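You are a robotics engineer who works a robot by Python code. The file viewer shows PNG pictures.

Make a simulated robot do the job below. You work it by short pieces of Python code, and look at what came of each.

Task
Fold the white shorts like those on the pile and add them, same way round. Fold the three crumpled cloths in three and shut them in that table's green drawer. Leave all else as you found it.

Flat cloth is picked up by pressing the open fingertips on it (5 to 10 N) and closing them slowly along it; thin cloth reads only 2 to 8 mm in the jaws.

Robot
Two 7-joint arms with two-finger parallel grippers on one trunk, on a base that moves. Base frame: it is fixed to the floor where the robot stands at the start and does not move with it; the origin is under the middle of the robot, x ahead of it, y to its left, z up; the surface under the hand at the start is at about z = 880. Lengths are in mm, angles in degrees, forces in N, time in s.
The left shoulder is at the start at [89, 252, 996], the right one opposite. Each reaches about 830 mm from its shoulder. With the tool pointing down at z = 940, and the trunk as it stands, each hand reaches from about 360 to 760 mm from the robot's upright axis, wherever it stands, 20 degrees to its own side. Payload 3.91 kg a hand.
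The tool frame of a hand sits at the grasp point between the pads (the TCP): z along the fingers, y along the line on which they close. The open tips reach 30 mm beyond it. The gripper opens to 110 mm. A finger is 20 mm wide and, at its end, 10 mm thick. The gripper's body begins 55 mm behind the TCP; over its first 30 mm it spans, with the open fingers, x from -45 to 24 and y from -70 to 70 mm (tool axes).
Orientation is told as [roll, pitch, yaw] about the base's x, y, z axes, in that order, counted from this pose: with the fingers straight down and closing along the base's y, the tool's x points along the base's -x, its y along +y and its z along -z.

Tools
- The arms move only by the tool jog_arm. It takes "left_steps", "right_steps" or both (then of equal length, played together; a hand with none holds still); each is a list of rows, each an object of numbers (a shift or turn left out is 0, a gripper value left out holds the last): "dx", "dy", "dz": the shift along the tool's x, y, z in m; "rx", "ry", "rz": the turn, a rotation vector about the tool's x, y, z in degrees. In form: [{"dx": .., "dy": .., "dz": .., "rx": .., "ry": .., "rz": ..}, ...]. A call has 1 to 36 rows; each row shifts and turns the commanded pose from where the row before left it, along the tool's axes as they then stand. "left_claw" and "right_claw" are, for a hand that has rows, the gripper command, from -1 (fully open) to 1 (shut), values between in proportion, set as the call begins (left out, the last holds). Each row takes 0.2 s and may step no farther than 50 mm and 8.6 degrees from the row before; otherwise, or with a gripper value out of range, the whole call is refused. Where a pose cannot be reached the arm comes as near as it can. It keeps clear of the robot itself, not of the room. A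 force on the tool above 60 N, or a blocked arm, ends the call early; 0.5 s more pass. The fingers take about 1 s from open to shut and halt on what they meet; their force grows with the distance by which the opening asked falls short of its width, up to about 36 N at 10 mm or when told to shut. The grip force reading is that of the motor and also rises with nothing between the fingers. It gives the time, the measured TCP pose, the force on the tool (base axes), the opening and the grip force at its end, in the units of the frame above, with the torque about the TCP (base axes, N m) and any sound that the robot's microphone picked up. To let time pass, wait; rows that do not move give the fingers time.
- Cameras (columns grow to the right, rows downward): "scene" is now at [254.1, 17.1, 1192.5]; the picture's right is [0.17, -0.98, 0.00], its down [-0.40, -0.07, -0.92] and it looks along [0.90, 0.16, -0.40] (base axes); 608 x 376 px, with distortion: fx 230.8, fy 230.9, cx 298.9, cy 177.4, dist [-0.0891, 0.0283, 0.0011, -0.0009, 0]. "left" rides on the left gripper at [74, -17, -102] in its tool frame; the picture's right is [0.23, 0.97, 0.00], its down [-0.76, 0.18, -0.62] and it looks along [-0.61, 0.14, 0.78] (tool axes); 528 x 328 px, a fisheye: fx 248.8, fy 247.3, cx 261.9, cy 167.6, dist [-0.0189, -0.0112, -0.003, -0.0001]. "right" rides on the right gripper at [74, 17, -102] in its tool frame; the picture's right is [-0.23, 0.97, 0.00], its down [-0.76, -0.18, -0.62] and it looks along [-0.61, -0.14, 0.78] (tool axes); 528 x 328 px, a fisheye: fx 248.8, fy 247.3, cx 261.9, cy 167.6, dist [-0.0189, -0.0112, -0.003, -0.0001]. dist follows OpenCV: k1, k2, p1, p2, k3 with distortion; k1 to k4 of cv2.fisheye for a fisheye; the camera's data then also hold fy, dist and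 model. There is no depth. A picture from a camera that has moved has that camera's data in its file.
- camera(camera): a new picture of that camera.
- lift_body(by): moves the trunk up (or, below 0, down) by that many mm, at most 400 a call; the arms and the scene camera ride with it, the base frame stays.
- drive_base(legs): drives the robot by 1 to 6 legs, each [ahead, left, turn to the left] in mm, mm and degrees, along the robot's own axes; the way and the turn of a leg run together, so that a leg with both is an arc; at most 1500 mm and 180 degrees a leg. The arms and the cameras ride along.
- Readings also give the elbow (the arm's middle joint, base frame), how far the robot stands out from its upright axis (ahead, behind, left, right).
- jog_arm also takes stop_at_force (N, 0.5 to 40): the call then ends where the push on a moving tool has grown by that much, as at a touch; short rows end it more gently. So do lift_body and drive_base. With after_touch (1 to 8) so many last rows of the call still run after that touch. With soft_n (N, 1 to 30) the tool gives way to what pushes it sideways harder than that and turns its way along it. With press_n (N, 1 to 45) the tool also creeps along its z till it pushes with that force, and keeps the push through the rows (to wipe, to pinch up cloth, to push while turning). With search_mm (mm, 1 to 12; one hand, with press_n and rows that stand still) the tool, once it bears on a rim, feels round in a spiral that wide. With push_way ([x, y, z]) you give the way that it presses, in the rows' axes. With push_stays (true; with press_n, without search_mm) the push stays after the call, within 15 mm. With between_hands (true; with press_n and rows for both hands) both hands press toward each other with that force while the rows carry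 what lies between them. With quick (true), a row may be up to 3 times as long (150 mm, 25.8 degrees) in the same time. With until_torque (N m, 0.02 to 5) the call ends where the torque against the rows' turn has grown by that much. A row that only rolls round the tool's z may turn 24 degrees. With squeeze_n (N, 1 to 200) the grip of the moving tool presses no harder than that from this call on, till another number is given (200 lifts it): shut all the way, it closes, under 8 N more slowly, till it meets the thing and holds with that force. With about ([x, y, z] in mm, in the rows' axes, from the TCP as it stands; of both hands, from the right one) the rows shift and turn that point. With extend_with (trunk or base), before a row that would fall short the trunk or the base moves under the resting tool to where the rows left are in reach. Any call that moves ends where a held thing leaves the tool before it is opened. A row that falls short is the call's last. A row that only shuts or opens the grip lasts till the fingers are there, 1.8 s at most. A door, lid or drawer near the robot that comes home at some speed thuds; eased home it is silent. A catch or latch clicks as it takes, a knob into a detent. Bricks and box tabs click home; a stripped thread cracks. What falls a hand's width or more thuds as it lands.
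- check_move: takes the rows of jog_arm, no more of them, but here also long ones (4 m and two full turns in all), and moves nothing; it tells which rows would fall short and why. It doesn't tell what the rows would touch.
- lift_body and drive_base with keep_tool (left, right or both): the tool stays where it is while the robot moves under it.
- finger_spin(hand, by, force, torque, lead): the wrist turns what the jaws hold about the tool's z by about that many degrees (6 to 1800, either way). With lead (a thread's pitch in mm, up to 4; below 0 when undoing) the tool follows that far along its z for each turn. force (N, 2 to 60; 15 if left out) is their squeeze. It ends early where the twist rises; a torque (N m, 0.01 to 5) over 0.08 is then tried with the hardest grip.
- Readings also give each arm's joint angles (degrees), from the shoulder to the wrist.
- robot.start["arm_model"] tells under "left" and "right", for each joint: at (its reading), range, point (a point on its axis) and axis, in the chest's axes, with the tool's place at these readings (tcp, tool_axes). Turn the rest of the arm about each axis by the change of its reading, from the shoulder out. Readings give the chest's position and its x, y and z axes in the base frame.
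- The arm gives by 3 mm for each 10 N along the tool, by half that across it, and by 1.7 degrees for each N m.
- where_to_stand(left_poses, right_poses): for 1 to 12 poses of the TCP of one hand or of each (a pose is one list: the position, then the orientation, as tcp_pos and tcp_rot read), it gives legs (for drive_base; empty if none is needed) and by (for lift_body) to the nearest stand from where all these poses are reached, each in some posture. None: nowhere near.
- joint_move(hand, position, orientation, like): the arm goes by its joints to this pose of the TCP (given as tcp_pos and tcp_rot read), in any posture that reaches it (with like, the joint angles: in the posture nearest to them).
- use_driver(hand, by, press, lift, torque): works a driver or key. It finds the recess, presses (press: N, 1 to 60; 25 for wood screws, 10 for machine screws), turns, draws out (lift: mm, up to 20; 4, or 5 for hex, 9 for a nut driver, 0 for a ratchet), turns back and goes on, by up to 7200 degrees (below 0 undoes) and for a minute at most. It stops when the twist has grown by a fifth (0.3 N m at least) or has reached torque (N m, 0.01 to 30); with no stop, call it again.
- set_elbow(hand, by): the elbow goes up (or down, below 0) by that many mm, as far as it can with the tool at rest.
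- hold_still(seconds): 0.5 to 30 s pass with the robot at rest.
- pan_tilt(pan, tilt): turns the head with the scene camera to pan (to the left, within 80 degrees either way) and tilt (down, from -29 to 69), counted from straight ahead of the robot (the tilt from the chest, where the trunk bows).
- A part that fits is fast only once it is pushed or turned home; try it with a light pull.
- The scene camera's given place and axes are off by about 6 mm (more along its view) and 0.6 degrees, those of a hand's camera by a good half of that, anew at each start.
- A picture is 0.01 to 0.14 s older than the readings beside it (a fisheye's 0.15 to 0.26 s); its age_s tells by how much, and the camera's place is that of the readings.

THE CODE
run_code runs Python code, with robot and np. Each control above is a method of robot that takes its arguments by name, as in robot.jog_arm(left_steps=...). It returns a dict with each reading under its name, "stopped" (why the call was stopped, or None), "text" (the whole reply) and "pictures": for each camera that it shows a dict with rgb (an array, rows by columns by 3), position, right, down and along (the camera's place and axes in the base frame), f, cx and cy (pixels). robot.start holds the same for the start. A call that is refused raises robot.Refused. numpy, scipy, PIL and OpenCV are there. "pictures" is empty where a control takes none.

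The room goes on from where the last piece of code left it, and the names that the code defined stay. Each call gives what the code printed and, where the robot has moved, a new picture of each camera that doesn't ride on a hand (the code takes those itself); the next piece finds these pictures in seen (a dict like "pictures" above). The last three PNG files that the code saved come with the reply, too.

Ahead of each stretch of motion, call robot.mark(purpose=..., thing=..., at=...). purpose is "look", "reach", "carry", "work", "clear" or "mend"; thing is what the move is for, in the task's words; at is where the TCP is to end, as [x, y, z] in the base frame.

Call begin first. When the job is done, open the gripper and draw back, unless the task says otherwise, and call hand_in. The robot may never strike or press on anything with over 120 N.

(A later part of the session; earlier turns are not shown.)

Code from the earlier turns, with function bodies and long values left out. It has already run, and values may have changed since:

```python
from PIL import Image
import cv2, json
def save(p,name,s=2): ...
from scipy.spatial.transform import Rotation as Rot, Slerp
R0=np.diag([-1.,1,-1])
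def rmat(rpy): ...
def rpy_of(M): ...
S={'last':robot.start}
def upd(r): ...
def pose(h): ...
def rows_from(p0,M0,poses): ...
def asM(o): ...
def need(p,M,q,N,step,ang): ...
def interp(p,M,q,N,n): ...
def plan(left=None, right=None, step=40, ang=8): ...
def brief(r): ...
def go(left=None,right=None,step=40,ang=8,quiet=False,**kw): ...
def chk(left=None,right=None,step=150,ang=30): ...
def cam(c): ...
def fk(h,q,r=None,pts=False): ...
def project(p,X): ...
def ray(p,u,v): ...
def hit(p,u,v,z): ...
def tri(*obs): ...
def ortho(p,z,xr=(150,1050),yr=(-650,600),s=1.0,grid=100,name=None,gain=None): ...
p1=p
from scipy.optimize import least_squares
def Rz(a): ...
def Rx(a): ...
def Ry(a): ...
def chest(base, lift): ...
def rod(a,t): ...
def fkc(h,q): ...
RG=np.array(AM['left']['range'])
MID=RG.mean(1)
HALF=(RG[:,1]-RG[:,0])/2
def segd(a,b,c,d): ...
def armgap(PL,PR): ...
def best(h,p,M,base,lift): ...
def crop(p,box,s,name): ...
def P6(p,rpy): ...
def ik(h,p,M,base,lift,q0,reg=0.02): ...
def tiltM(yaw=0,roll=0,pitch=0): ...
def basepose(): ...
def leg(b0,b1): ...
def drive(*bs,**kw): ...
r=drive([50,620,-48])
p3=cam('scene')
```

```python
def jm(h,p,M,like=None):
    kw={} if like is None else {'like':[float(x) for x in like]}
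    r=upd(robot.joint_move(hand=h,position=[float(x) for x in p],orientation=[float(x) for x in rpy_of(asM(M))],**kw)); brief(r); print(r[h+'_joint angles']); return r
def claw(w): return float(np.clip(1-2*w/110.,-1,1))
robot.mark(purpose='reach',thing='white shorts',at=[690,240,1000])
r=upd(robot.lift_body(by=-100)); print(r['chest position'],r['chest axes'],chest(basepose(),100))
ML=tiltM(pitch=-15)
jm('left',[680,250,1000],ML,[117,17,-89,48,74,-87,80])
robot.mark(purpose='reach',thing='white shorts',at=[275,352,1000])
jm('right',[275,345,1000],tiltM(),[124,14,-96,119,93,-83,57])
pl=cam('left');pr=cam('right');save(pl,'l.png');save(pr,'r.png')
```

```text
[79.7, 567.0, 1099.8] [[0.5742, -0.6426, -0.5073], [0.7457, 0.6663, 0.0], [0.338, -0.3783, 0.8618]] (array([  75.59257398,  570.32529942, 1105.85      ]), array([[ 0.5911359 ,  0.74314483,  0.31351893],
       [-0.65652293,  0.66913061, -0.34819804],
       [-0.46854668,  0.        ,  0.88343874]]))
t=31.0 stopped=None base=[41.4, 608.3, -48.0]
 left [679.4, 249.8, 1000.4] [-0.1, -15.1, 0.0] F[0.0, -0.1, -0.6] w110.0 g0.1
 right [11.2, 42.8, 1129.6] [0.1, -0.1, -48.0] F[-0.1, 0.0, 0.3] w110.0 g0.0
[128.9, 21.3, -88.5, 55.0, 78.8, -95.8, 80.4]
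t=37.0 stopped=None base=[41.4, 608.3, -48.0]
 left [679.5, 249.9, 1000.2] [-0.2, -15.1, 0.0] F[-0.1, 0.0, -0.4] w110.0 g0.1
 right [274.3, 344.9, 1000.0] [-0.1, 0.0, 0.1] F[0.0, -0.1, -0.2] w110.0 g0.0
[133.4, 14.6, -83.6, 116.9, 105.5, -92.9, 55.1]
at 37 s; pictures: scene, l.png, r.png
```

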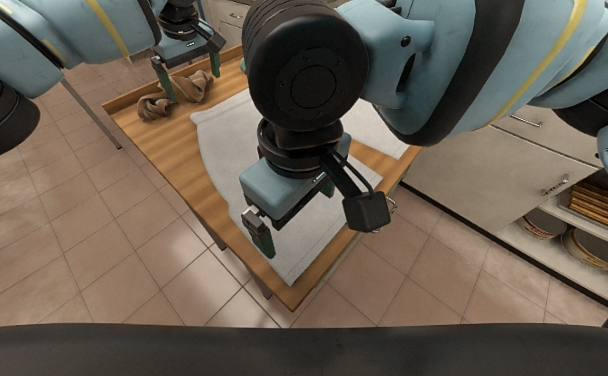

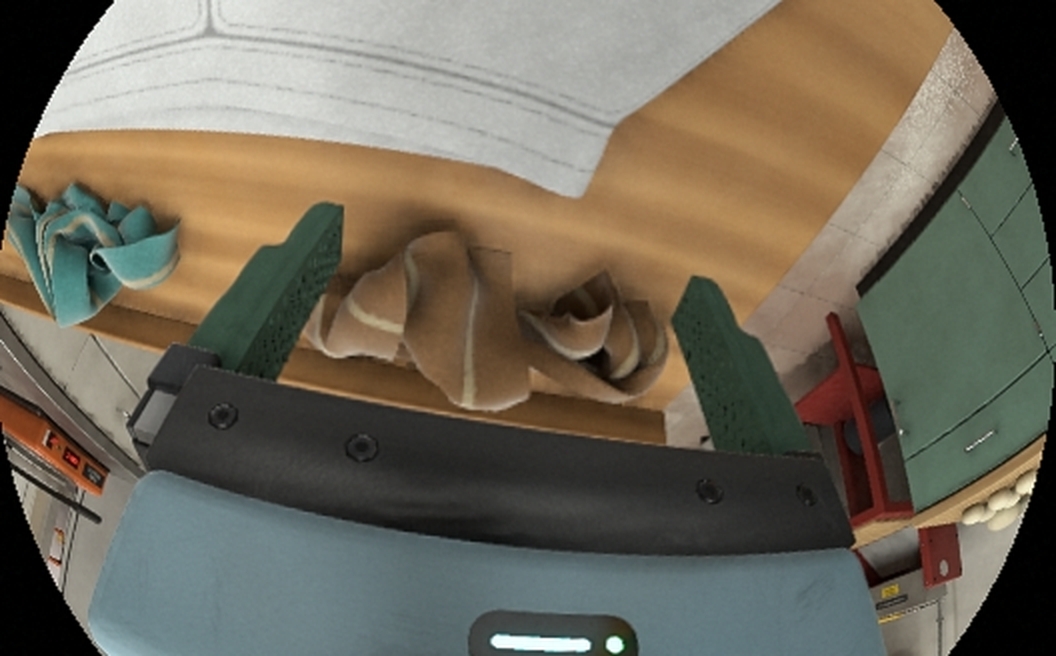

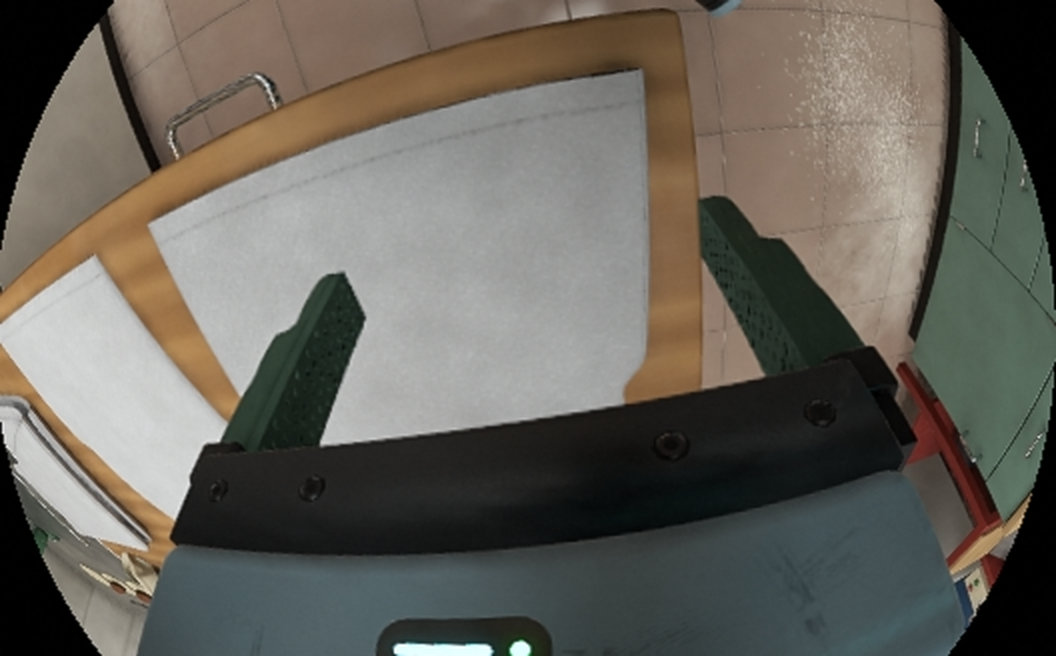

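```python
a=ortho(pl,876,xr=(600,950),yr=(50,430),s=1.6,grid=50); b=ortho(pr,876,xr=(190,540),yr=(50,430),s=1.6,grid=50)
Image.fromarray(np.hstack([a,b])).save('a.png')
print(tri((pr,643/2,70/2),(p3,293,274)),hit(pr,643/2,70/2,876))
print(tri((pr,680/2,11/2),(p3,295,292)))
print(tri((pl,615/2,127/2),(p1,419/2,345/2)),tri((pl,581/2,197/2),(p1,428/2,324/2)))
pl4,pr4=pl,pr
```

```text
(array([238.78813215, 403.81060551, 895.39850043]), [np.float64(2.2), np.float64(2.2)]) [239.91475481 407.48327294 876.        ]
(array([214.40241308, 425.02677867, 891.87225064]), [np.float64(1.8), np.float64(1.8)])
(array([684.7652471 , 283.31365138, 876.37644736]), [np.float64(2.0), np.float64(2.0)]) (array([724.8813326 , 278.09431099, 883.80827972]), [np.float64(3.0), np.float64(3.0)])
at 37 s; pictures: a.png
```

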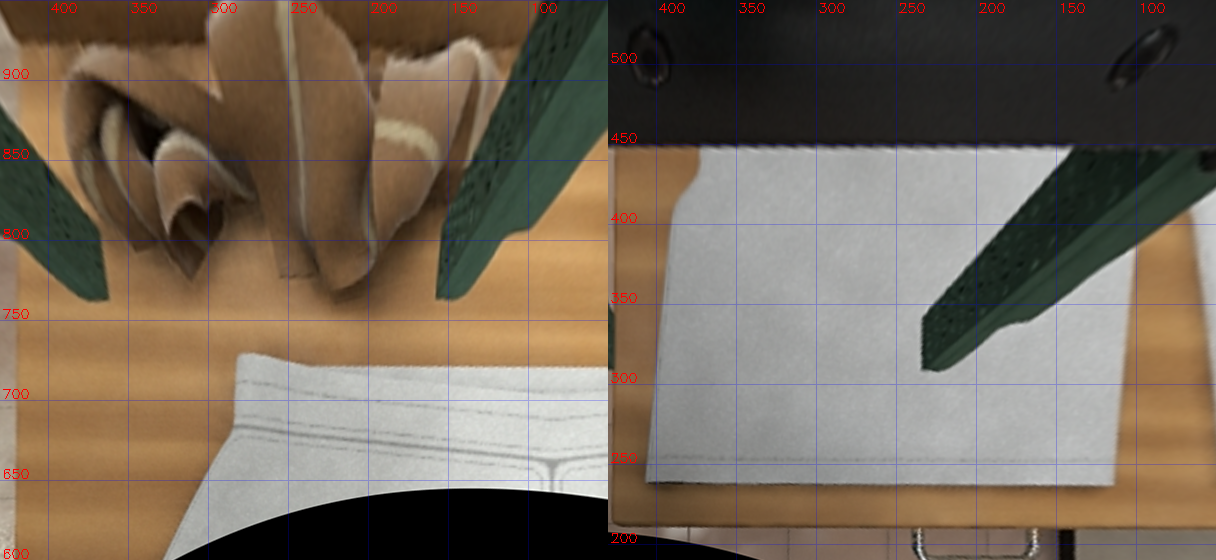

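```python
robot.mark(purpose='reach',thing='white shorts',at=[272,355,905])
r=go(left=[([683,238,922],ML)],right=[([272,355,922],tiltM())],left_claw=claw(60),right_claw=claw(60),step=25)
Z=lambda n:[{} for _ in range(n)]
r=upd(robot.jog_arm(left_steps=Z(8),right_steps=Z(8),press_n=7)); brief(r)
pl=cam('left');pr=cam('right');save(pl,'l.png');save(pr,'r.png')
```

```text
t=38.2 stopped=None base=[41.4, 608.3, -48.0]
 left [683.6, 238.7, 921.8] [0.2, -14.7, -0.2] F[0.1, -0.3, -0.4] w60.4 g0.0
 right [272.6, 355.3, 922.2] [-0.1, 0.1, 0.1] F[0.1, 0.2, -0.1] w60.2 g0.0
 left joints allow a turn about the tool's z of: [250.0, -90.0] | right joints allow a turn about the tool's z of: [110.0, -230.0]
t=39.9 stopped=None base=[41.4, 608.3, -48.0]
 left [687.0, 238.4, 908.6] [0.2, -14.7, -0.2] F[-1.6, 0.6, 7.1] w60.2 g0.0
 right [272.4, 355.6, 913.5] [-0.1, -0.1, 0.0] F[0.3, -1.7, 7.2] w60.2 g0.2
 left joints allow a turn about the tool's z of: [250.0, -90.0] | right joints allow a turn about the tool's z of: [110.0, -230.0]
at 40 s; pictures: scene, l.png, r.png
```

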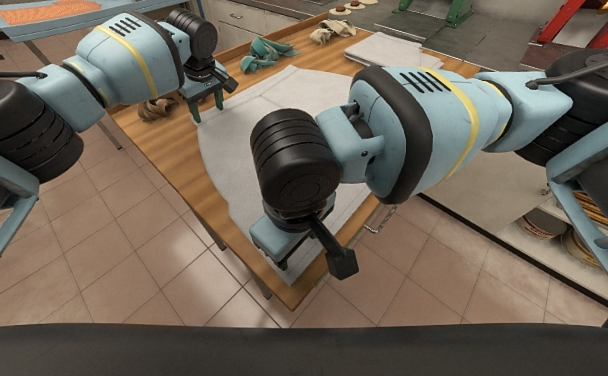

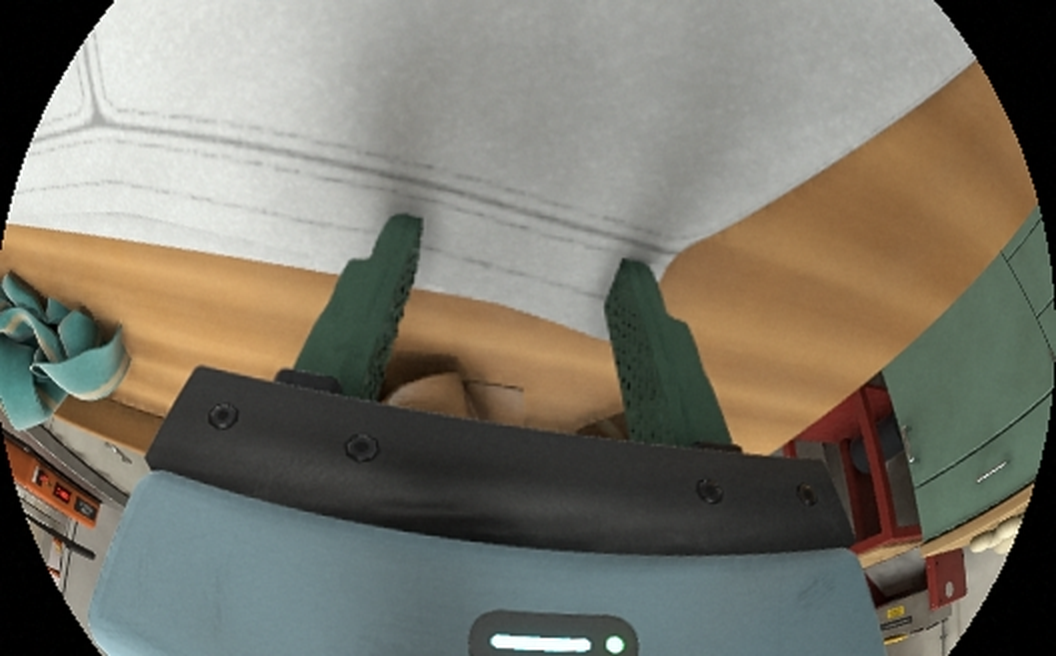

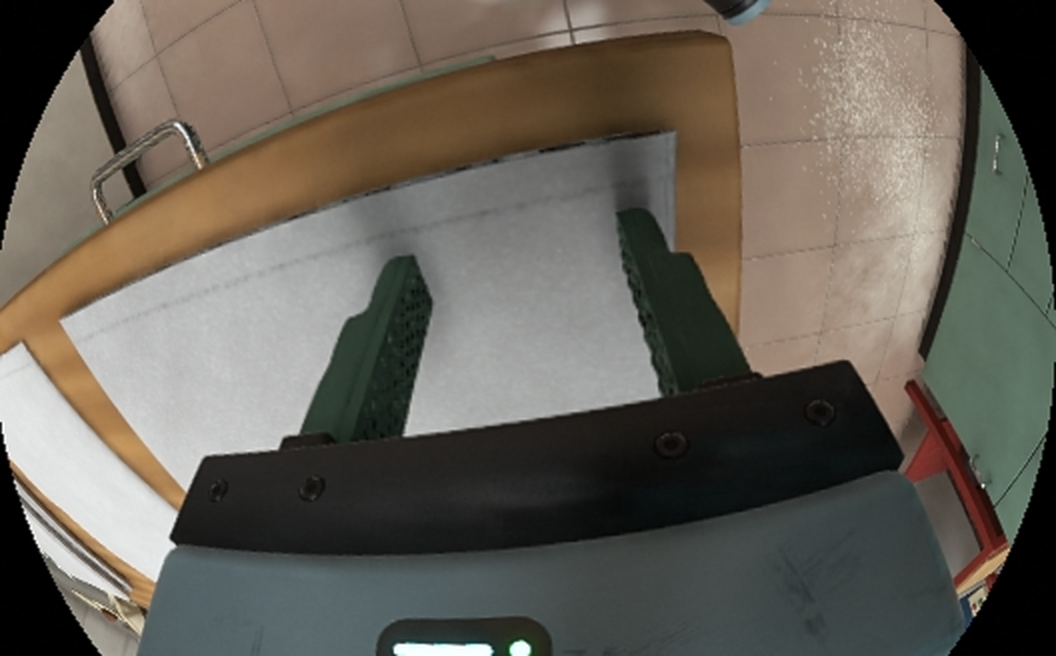

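```python
robot.mark(purpose='reach',thing='white shorts',at=[272,330,913])
rows=[{'dy':-0.005} for _ in range(5)]+Z(5)
r=upd(robot.jog_arm(left_steps=rows,right_steps=rows,press_n=7,left_claw=1,right_claw=1,squeeze_n=7)); brief(r)
pl=cam('left');pr=cam('right');save(pl,'l.png');save(pr,'r.png')
```

```text
t=43.6 stopped=None base=[41.4, 608.3, -48.0]
 left [687.0, 213.2, 908.6] [0.0, -14.9, 0.0] F[-0.9, 0.0, 6.9] w12.2 g2.6
 right [272.7, 330.0, 913.5] [0.0, -0.4, -0.3] F[1.9, -2.3, 6.4] w13.3 g6.5
 left joints allow a turn about the tool's z of: [240.0, -100.0] | right joints allow a turn about the tool's z of: [120.0, -220.0]
at 44 s; pictures: scene, l.png, r.png
```

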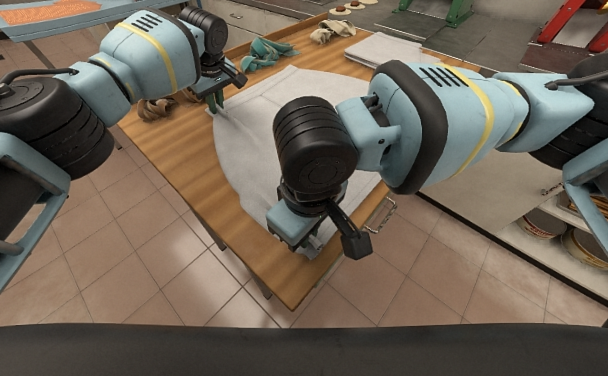

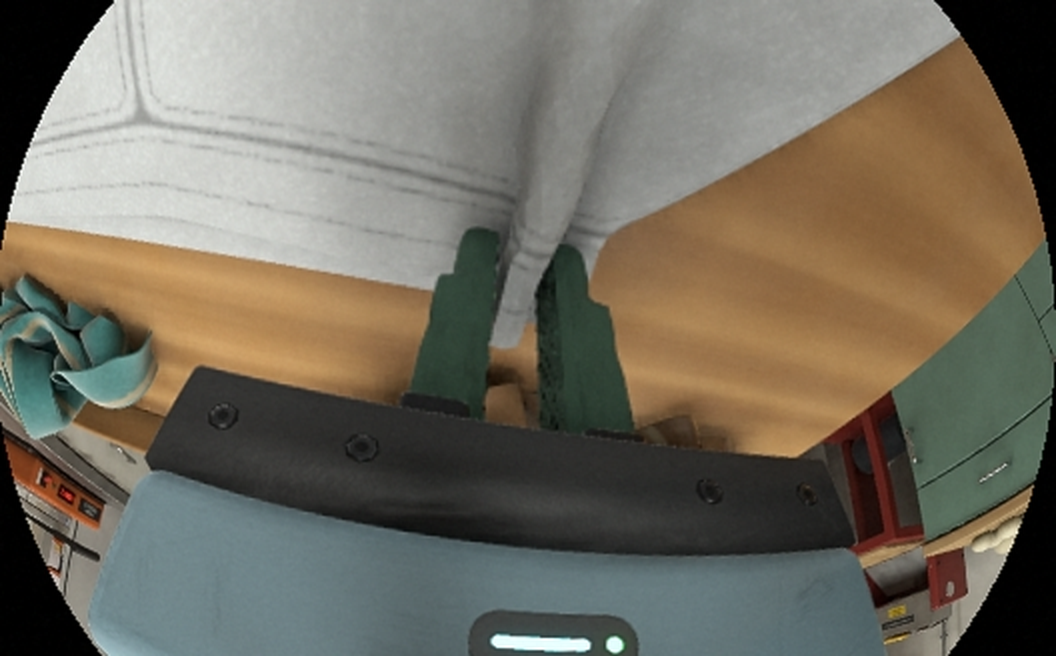

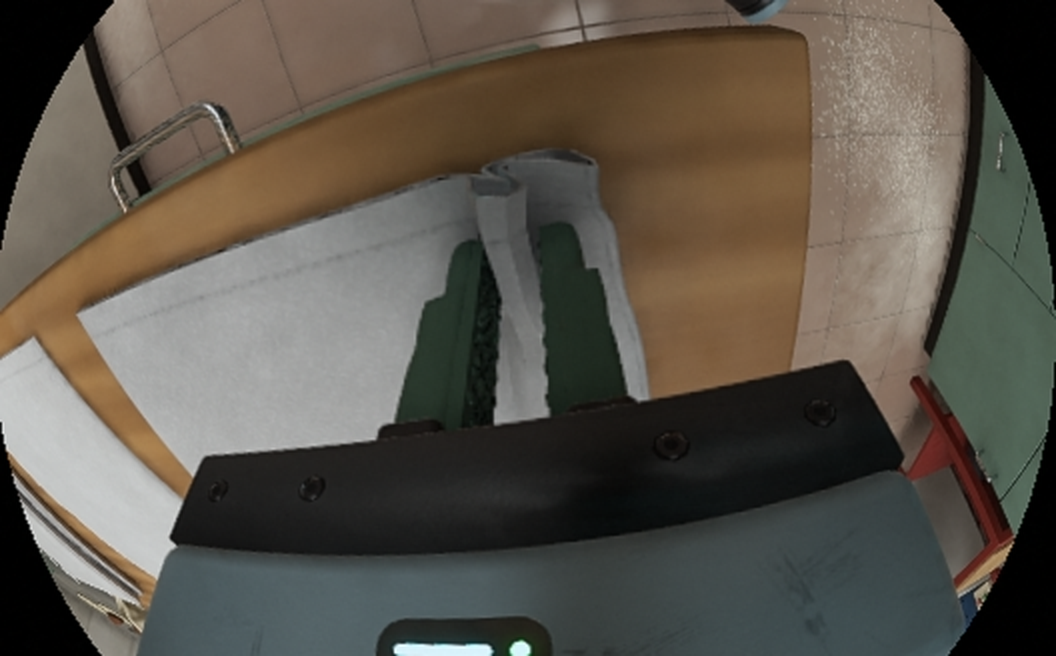

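```python
b=basepose()
def rel(X,b=None):
    b=basepose() if b is None else b
    return Rz(-b[2])@(np.array(X,float)-[b[0],b[1],0])
for z in (0,100,200,300):
    print(z,[rel(hit(pr,u/2,v/2,z)).round() for u,v in((728,0),(755,20),(782,5))],[rel(hit(pr4,u/2,v/2,z)).round() for u,v in((700,0),(720,13),(740,2))])
print(rel([440,380,0]))
crop(pr,(330,0,430,40),8,'a.png')
```

```text
0 [array([ 26., 254.,   0.]), array([ 16., 326.,   0.]), array([-61., 349.,   0.])] [array([ 35., 236.,   0.]), array([ 26., 289.,   0.]), array([-31., 306.,   0.])]
100 [array([ 53., 223., 100.]), array([ 44., 288., 100.]), array([-25., 309., 100.])] [array([ 58., 210., 100.]), array([ 50., 259., 100.]), array([ -2., 274., 100.])]
200 [array([ 80., 193., 200.]), array([ 72., 251., 200.]), array([ 10., 269., 200.])] [array([ 81., 185., 200.]), array([ 74., 228., 200.]), array([ 27., 242., 200.])]
300 [array([107., 162., 300.]), array([100., 213., 300.]), array([ 46., 228., 300.])] [array([104., 159., 300.]), array([ 97., 198., 300.]), array([ 56., 210., 300.])]
[436.37542335 143.45501      0.        ]
at 44 s; pictures: a.png
```

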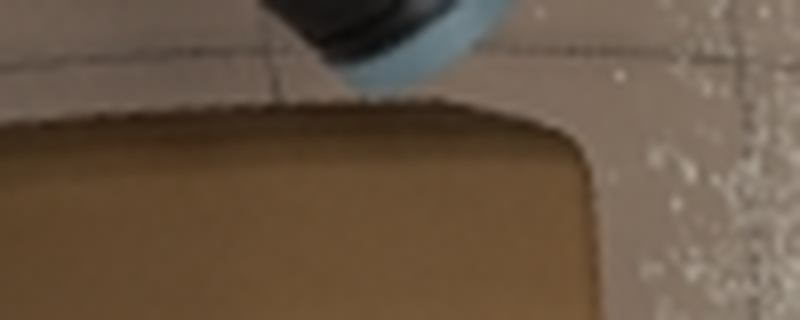

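```python
im=ortho(pr4,150,xr=(-200,700),yr=(100,1100),s=1)
b=basepose()
def px(X): return (int(1100-X[1]),int(700-X[0]))
cv2.circle(im,px(b),6,(255,0,0),-1); cv2.line(im,px(b),px(b[:2]+(Rz(b[2])@[300,0,0])[:2]),(255,0,0),2); cv2.circle(im,px(b),300,(255,0,0),1)
Image.fromarray(im).save('a.png')
```

```text
at 44 s; pictures: a.png
```

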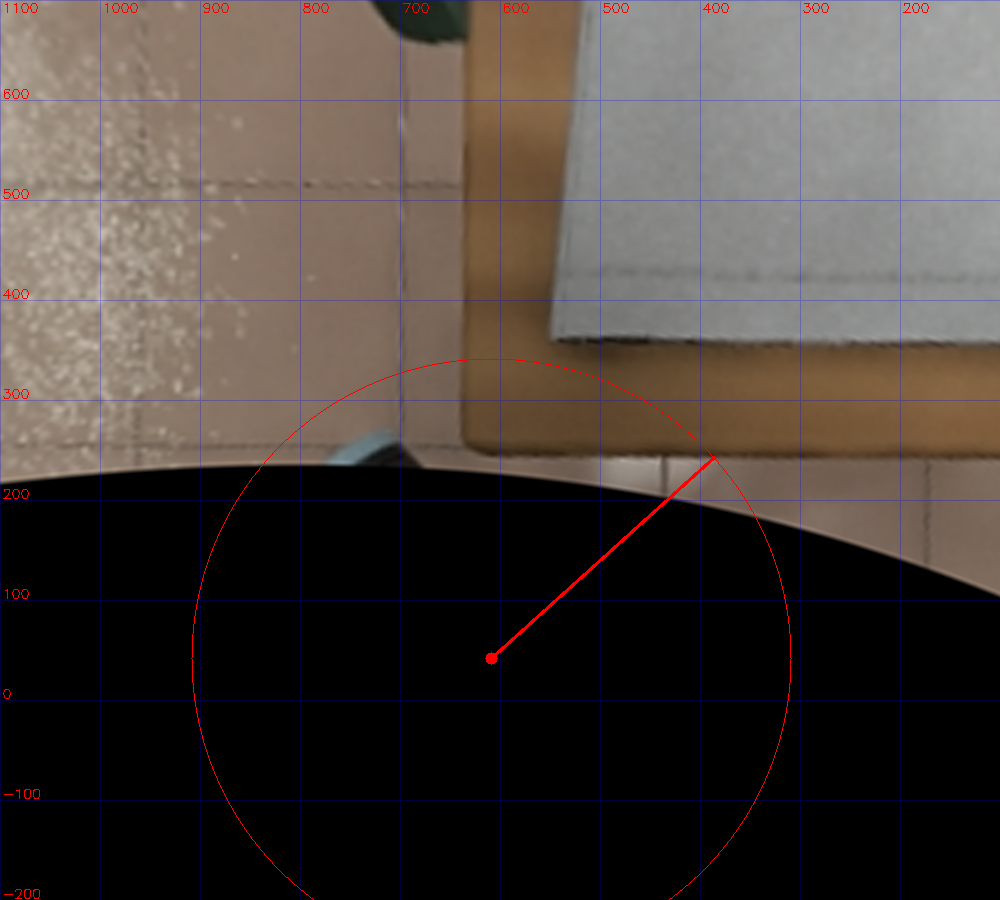

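```python
robot.mark(purpose='work',thing='white shorts',at=[273,275,1060])
r=upd(robot.jog_arm(left_steps=Z(2),right_steps=Z(2),left_claw=1,right_claw=1,squeeze_n=200)); brief(r)
r=go(left=[([687,205,940],ML),([687,183,972],tiltM(roll=10,pitch=-15))],right=[([273,315,985],None),([273,272,1058],tiltM(roll=10))],step=22)
pl=cam('left');pr=cam('right');save(pl,'l.png');save(pr,'r.png')
```

```text
t=44.4 stopped=None base=[41.4, 608.3, -48.0]
 left [686.7, 213.0, 908.6] [-0.3, -15.0, -0.1] F[-1.2, -1.0, 6.7] w8.4 g28.8
 right [272.8, 330.2, 913.5] [-0.2, -0.4, -0.1] F[1.6, -2.7, 6.4] w8.6 g36.4
 left joints allow a turn about the tool's z of: [240.0, -100.0] | right joints allow a turn about the tool's z of: [120.0, -220.0]
t=46.2 stopped=None base=[41.4, 608.4, -48.0]
 left [688.2, 200.6, 943.0] [2.9, -14.8, -0.4] F[-1.7, 0.2, -0.5] w8.2 g29.4
 right [274.1, 293.6, 1018.4] [5.2, 0.2, 0.0] F[1.7, -0.2, -0.7] w3.6 g36.8
 left hand out of reach, approached as far as the arm can: row 6 (row 6: the arm is stretched; short by 10.0 mm and 2.0 degrees) | left joints allow a turn about the tool's z of: [230.0, -110.0] | right joints allow a turn about the tool's z of: [150.0, -220.0]
at 47 s; pictures: scene, l.png, r.png
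```

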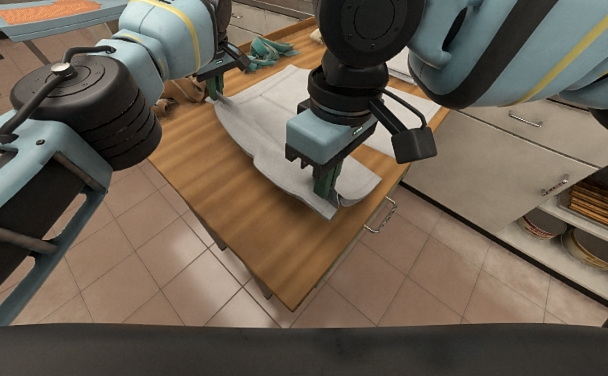

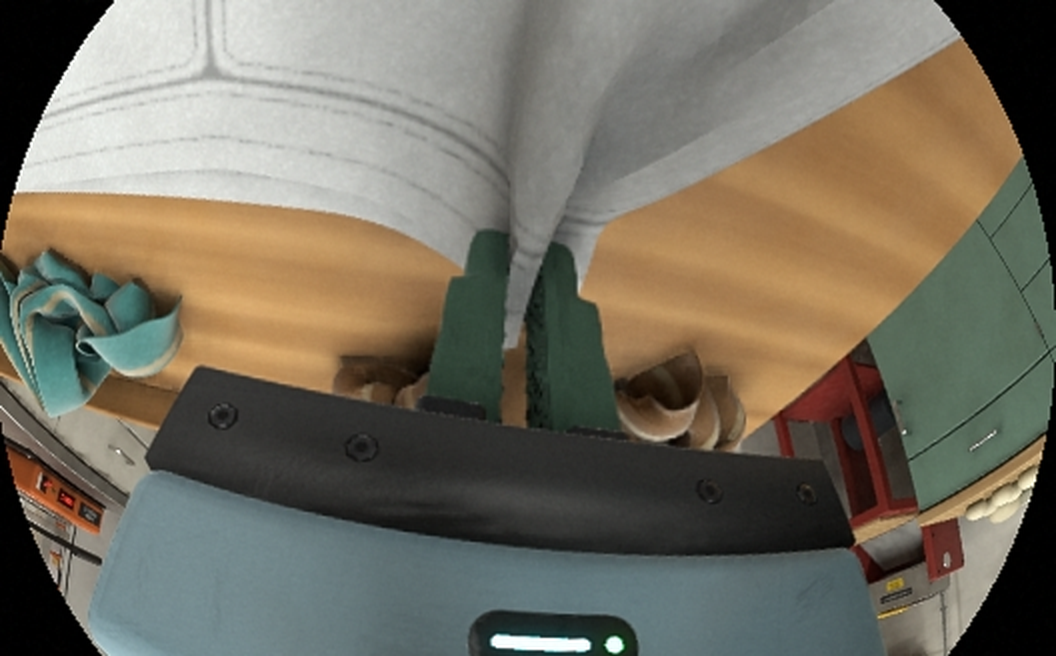

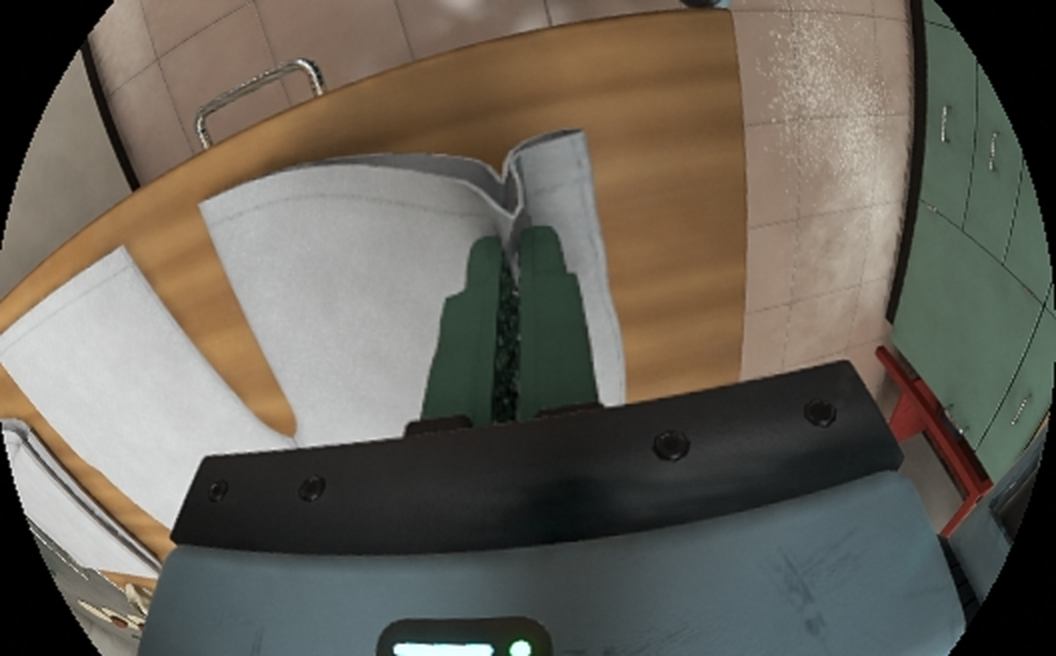

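```python
robot.mark(purpose='work',thing='white shorts',at=[273,110,1018])
pR=pose('right')[0]; off=rel(pR)
def base_for(target,off,hd):
    d=Rz(hd)@off; return [target[0]-d[0],target[1]-d[1],hd]
b1=base_for([273,112],off,-33); print(off,b1)
r=drive(b1,keep_tool='left')
pl=cam('left');pr=cam('right');save(pl,'l.png');save(pr,'r.png')
```

```text
[ 389.64868316  -37.71251399 1018.4       ] [np.float64(-33.247175175739756), np.float64(355.846258320442), -33]
t=52.5 stopped=None base=[-29.7, 357.2, -32.6]
 left [690.7, 205.9, 943.8] [3.1, -14.6, -0.1] F[-2.8, -1.1, -0.5] w7.0 g25.5
 right [275.9, 114.2, 1018.0] [5.2, 0.2, 15.3] F[2.4, 0.8, -0.9] w3.6 g35.7
at 53 s; pictures: scene, l.png, r.png
```

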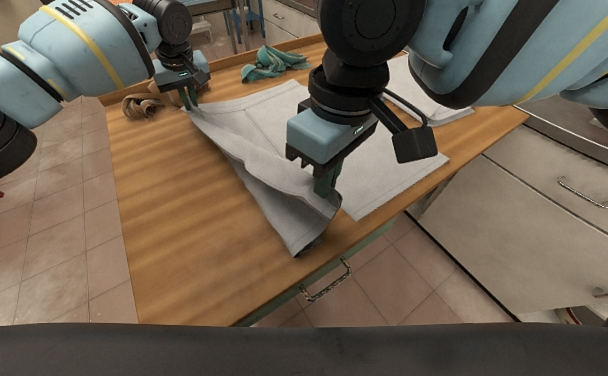

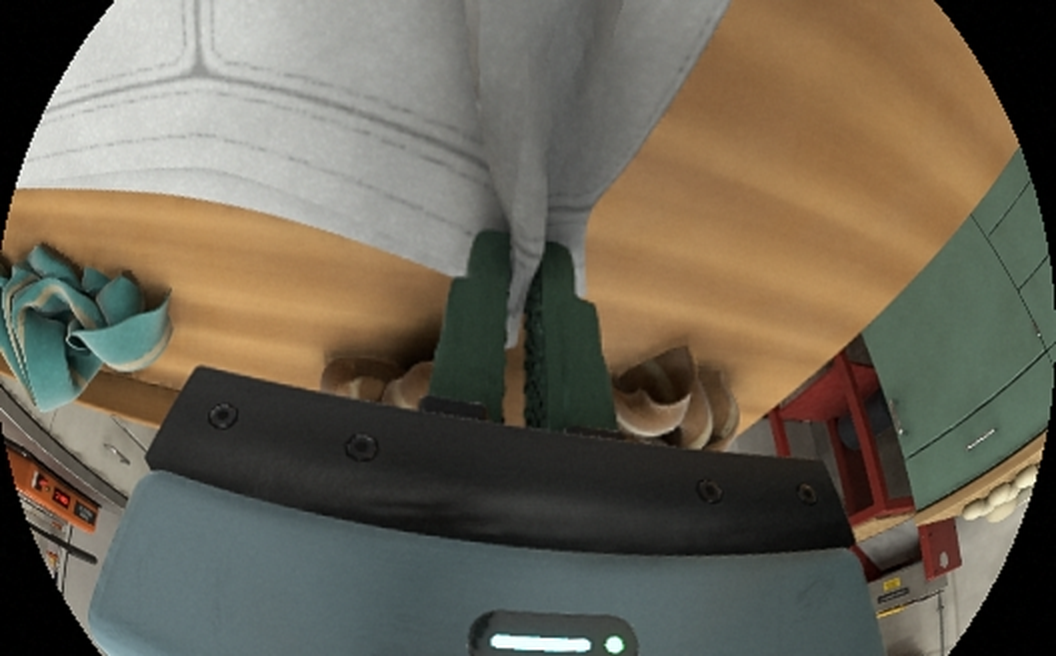

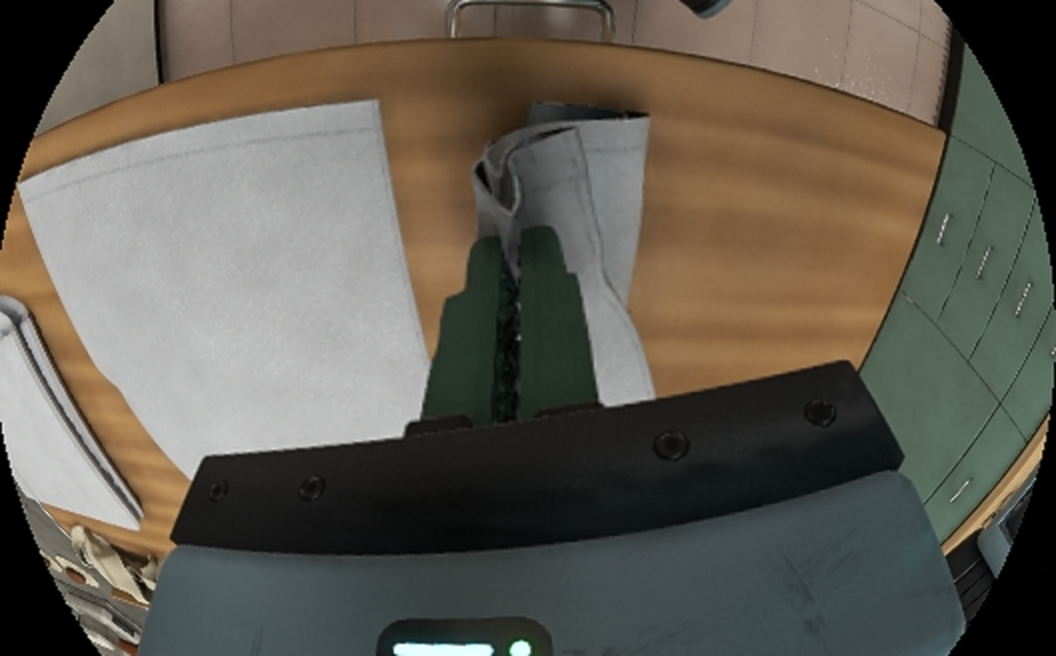

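```python
robot.mark(purpose='work',thing='white shorts',at=[278,-85,1065])
r=go(left=[([684,180,972],tiltM(roll=8,pitch=-20))],right=[([279,112,1068],tiltM(roll=15,yaw=10))],step=20)
b=basepose(); r=drive([b[0],b[1]-195,b[2]])
pl=cam('left');pr=cam('right');save(pl,'l.png');save(pr,'r.png')
```

```text
t=53.8 stopped=None base=[-29.8, 357.1, -32.6]
 left [683.5, 179.4, 972.9] [8.5, -19.6, -3.0] F[-0.8, -0.3, -0.9] w7.0 g24.7
 right [277.9, 111.9, 1068.7] [14.6, -2.7, 9.6] F[1.1, 0.5, -0.5] w3.6 g35.5
 left joints allow a turn about the tool's z of: [240.0, -110.0] | right joints allow a turn about the tool's z of: [150.0, -220.0]
t=56.4 stopped=None base=[-26.7, 160.8, -33.1]
 left [688.1, -14.8, 972.8] [8.4, -19.6, -2.9] F[-0.7, -0.2, -0.7] w7.0 g25.6
 right [282.9, -82.9, 1068.4] [14.4, -2.7, 9.6] F[0.5, 1.0, -0.8] w3.6 g36.2
at 57 s; pictures: scene, l.png, r.png
```

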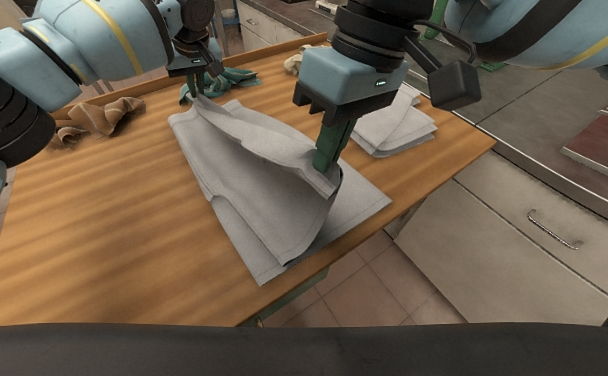

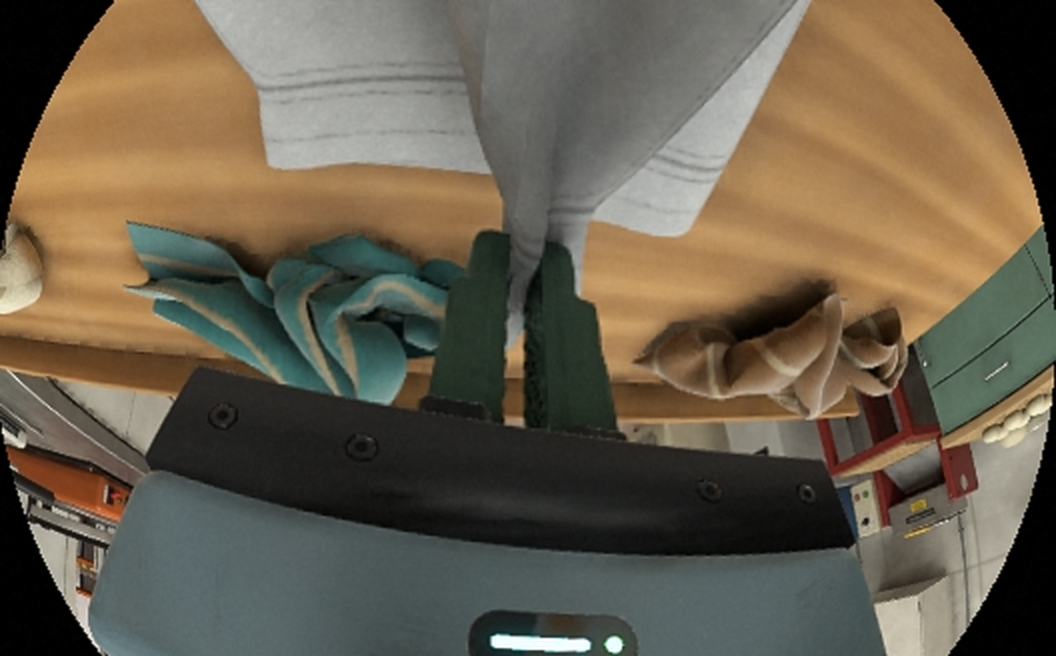

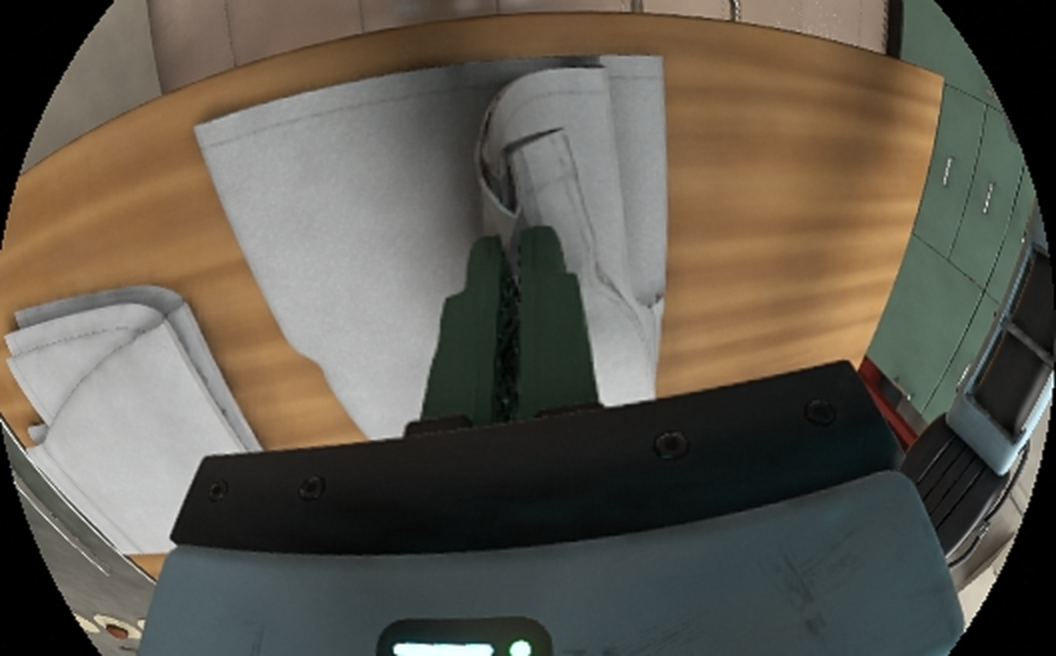

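```python
p=cam('scene')
a=ortho(p,880,xr=(180,800),yr=(-300,250),s=1,grid=50); b=ortho(pr,880,xr=(180,800),yr=(-300,250),s=1,grid=50); c=ortho(pl,880,xr=(180,800),yr=(-300,250),s=1,grid=50)
Image.fromarray(np.hstack([a,b,c])).save('a.png'); crop(p,(150,70,420,300),4,'b.png')
chk(left=[([683,-50,925],tiltM(roll=20,pitch=-25))],right=[([273,-170,925],tiltM(roll=35))],step=30)
print(S['last']['left_joint angles'])
```

```text
every row is in reach
[125.9, 20.9, -89.0, 57.5, 71.3, -95.1, 66.3]
at 57 s; pictures: scene, a.png, b.png
```

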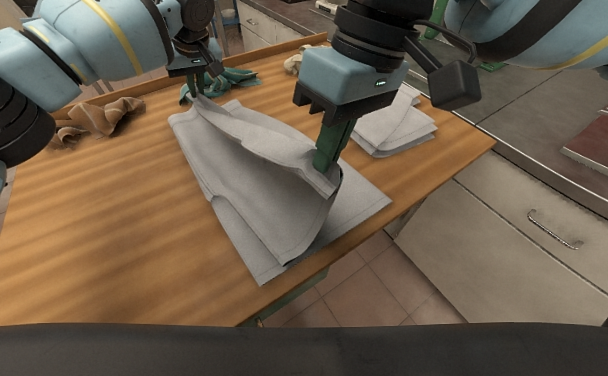

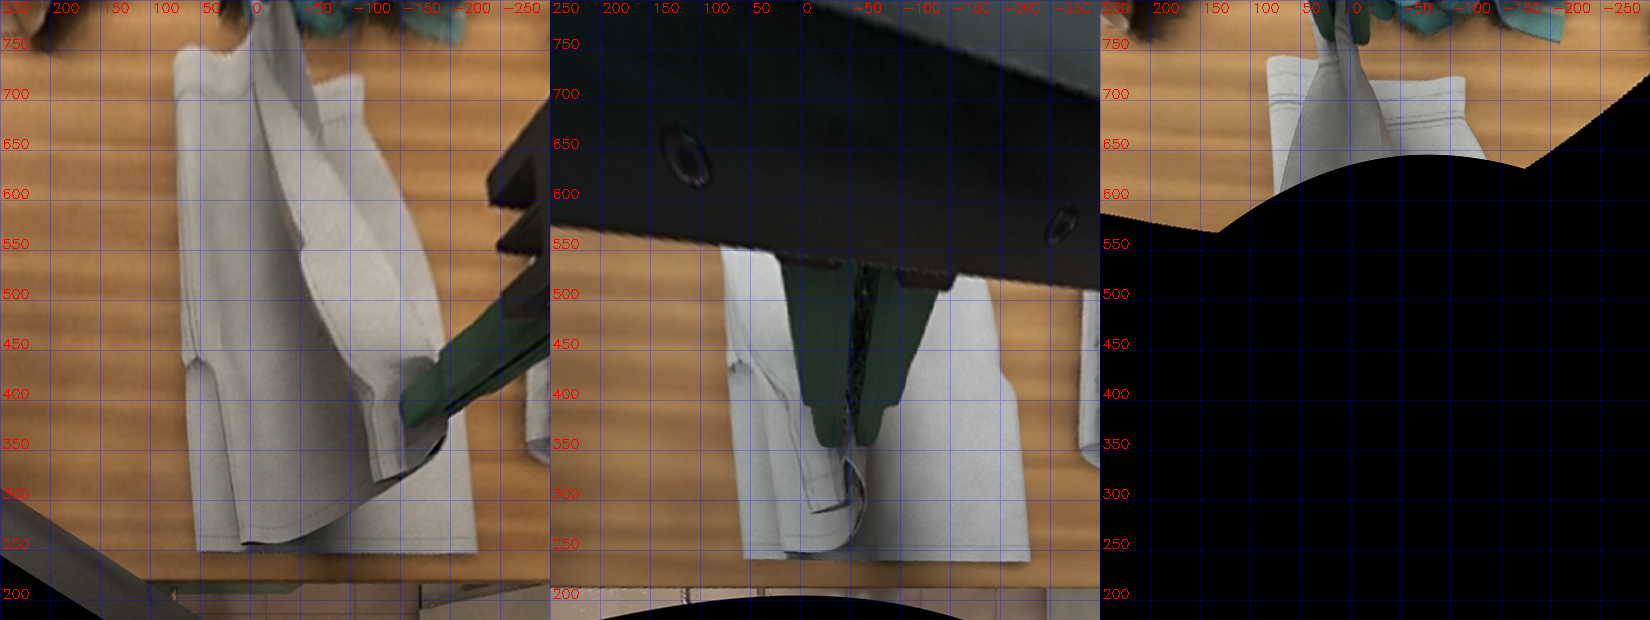

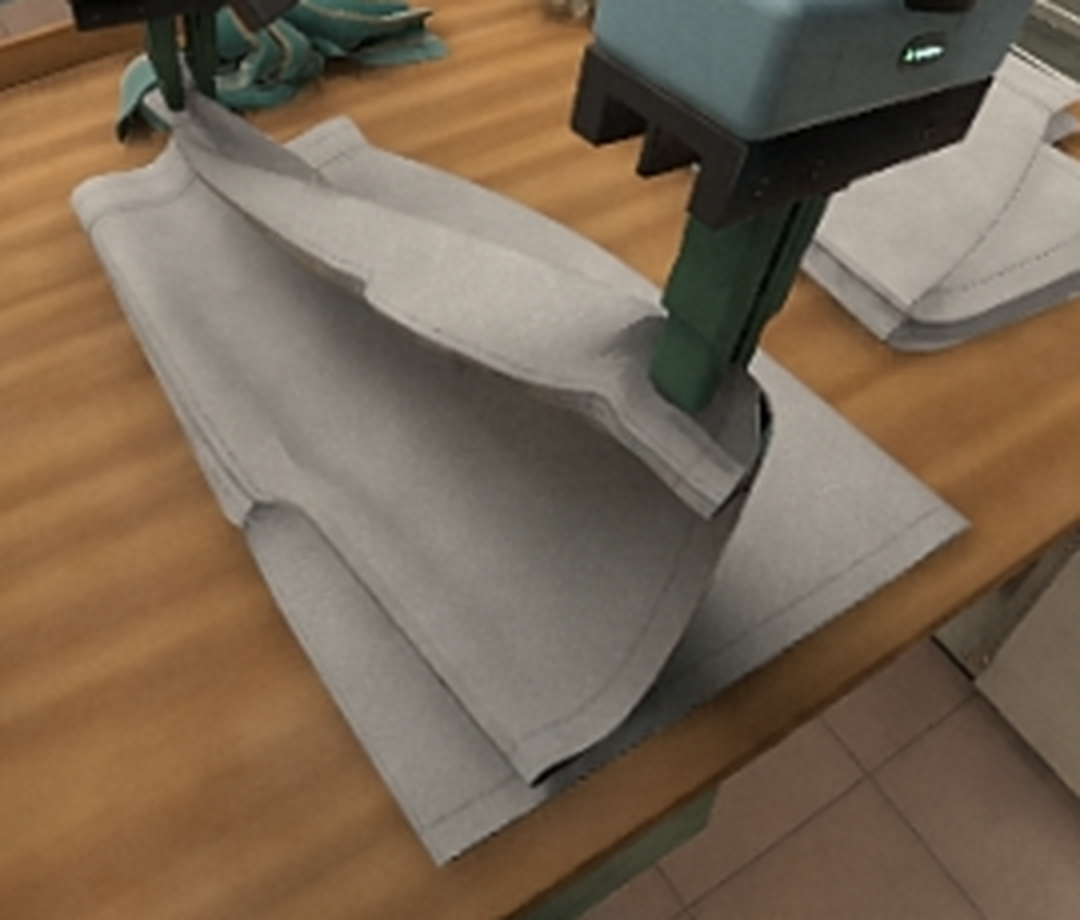

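```python
robot.mark(purpose='work',thing='white shorts',at=[275,-85,985])
r=go(left=[([685,-12,966],None),([684,-22,950],tiltM(roll=14,pitch=-22))],right=[([277,-50,1040],tiltM(roll=15,yaw=5)),([275,-85,985],tiltM(roll=25,yaw=3))],step=15)
pl=cam('left');pr=cam('right');p=cam('scene')
a=ortho(p,880,xr=(180,800),yr=(-300,250),s=1,grid=50); b=ortho(pr,880,xr=(180,800),yr=(-300,250),s=1,grid=50); c=ortho(pl,880,xr=(180,800),yr=(-300,250),s=1,grid=50)
Image.fromarray(np.hstack([a,b,c])).save('a.png'); crop(p,(150,70,420,300),4,'b.png')
```

```text
t=58.8 stopped=None base=[-26.7, 160.3, -33.1]
 left [683.8, -23.3, 950.3] [15.1, -21.1, -5.6] F[-0.5, -0.3, -0.8] w7.0 g25.5
 right [274.4, -85.7, 984.9] [24.9, -1.5, 2.6] F[0.6, 0.4, -0.5] w3.4 g35.5
 left joints allow a turn about the tool's z of: [240.0, -110.0] | right joints allow a turn about the tool's z of: [160.0, -220.0]
at 59 s; pictures: scene, a.png, b.png
```

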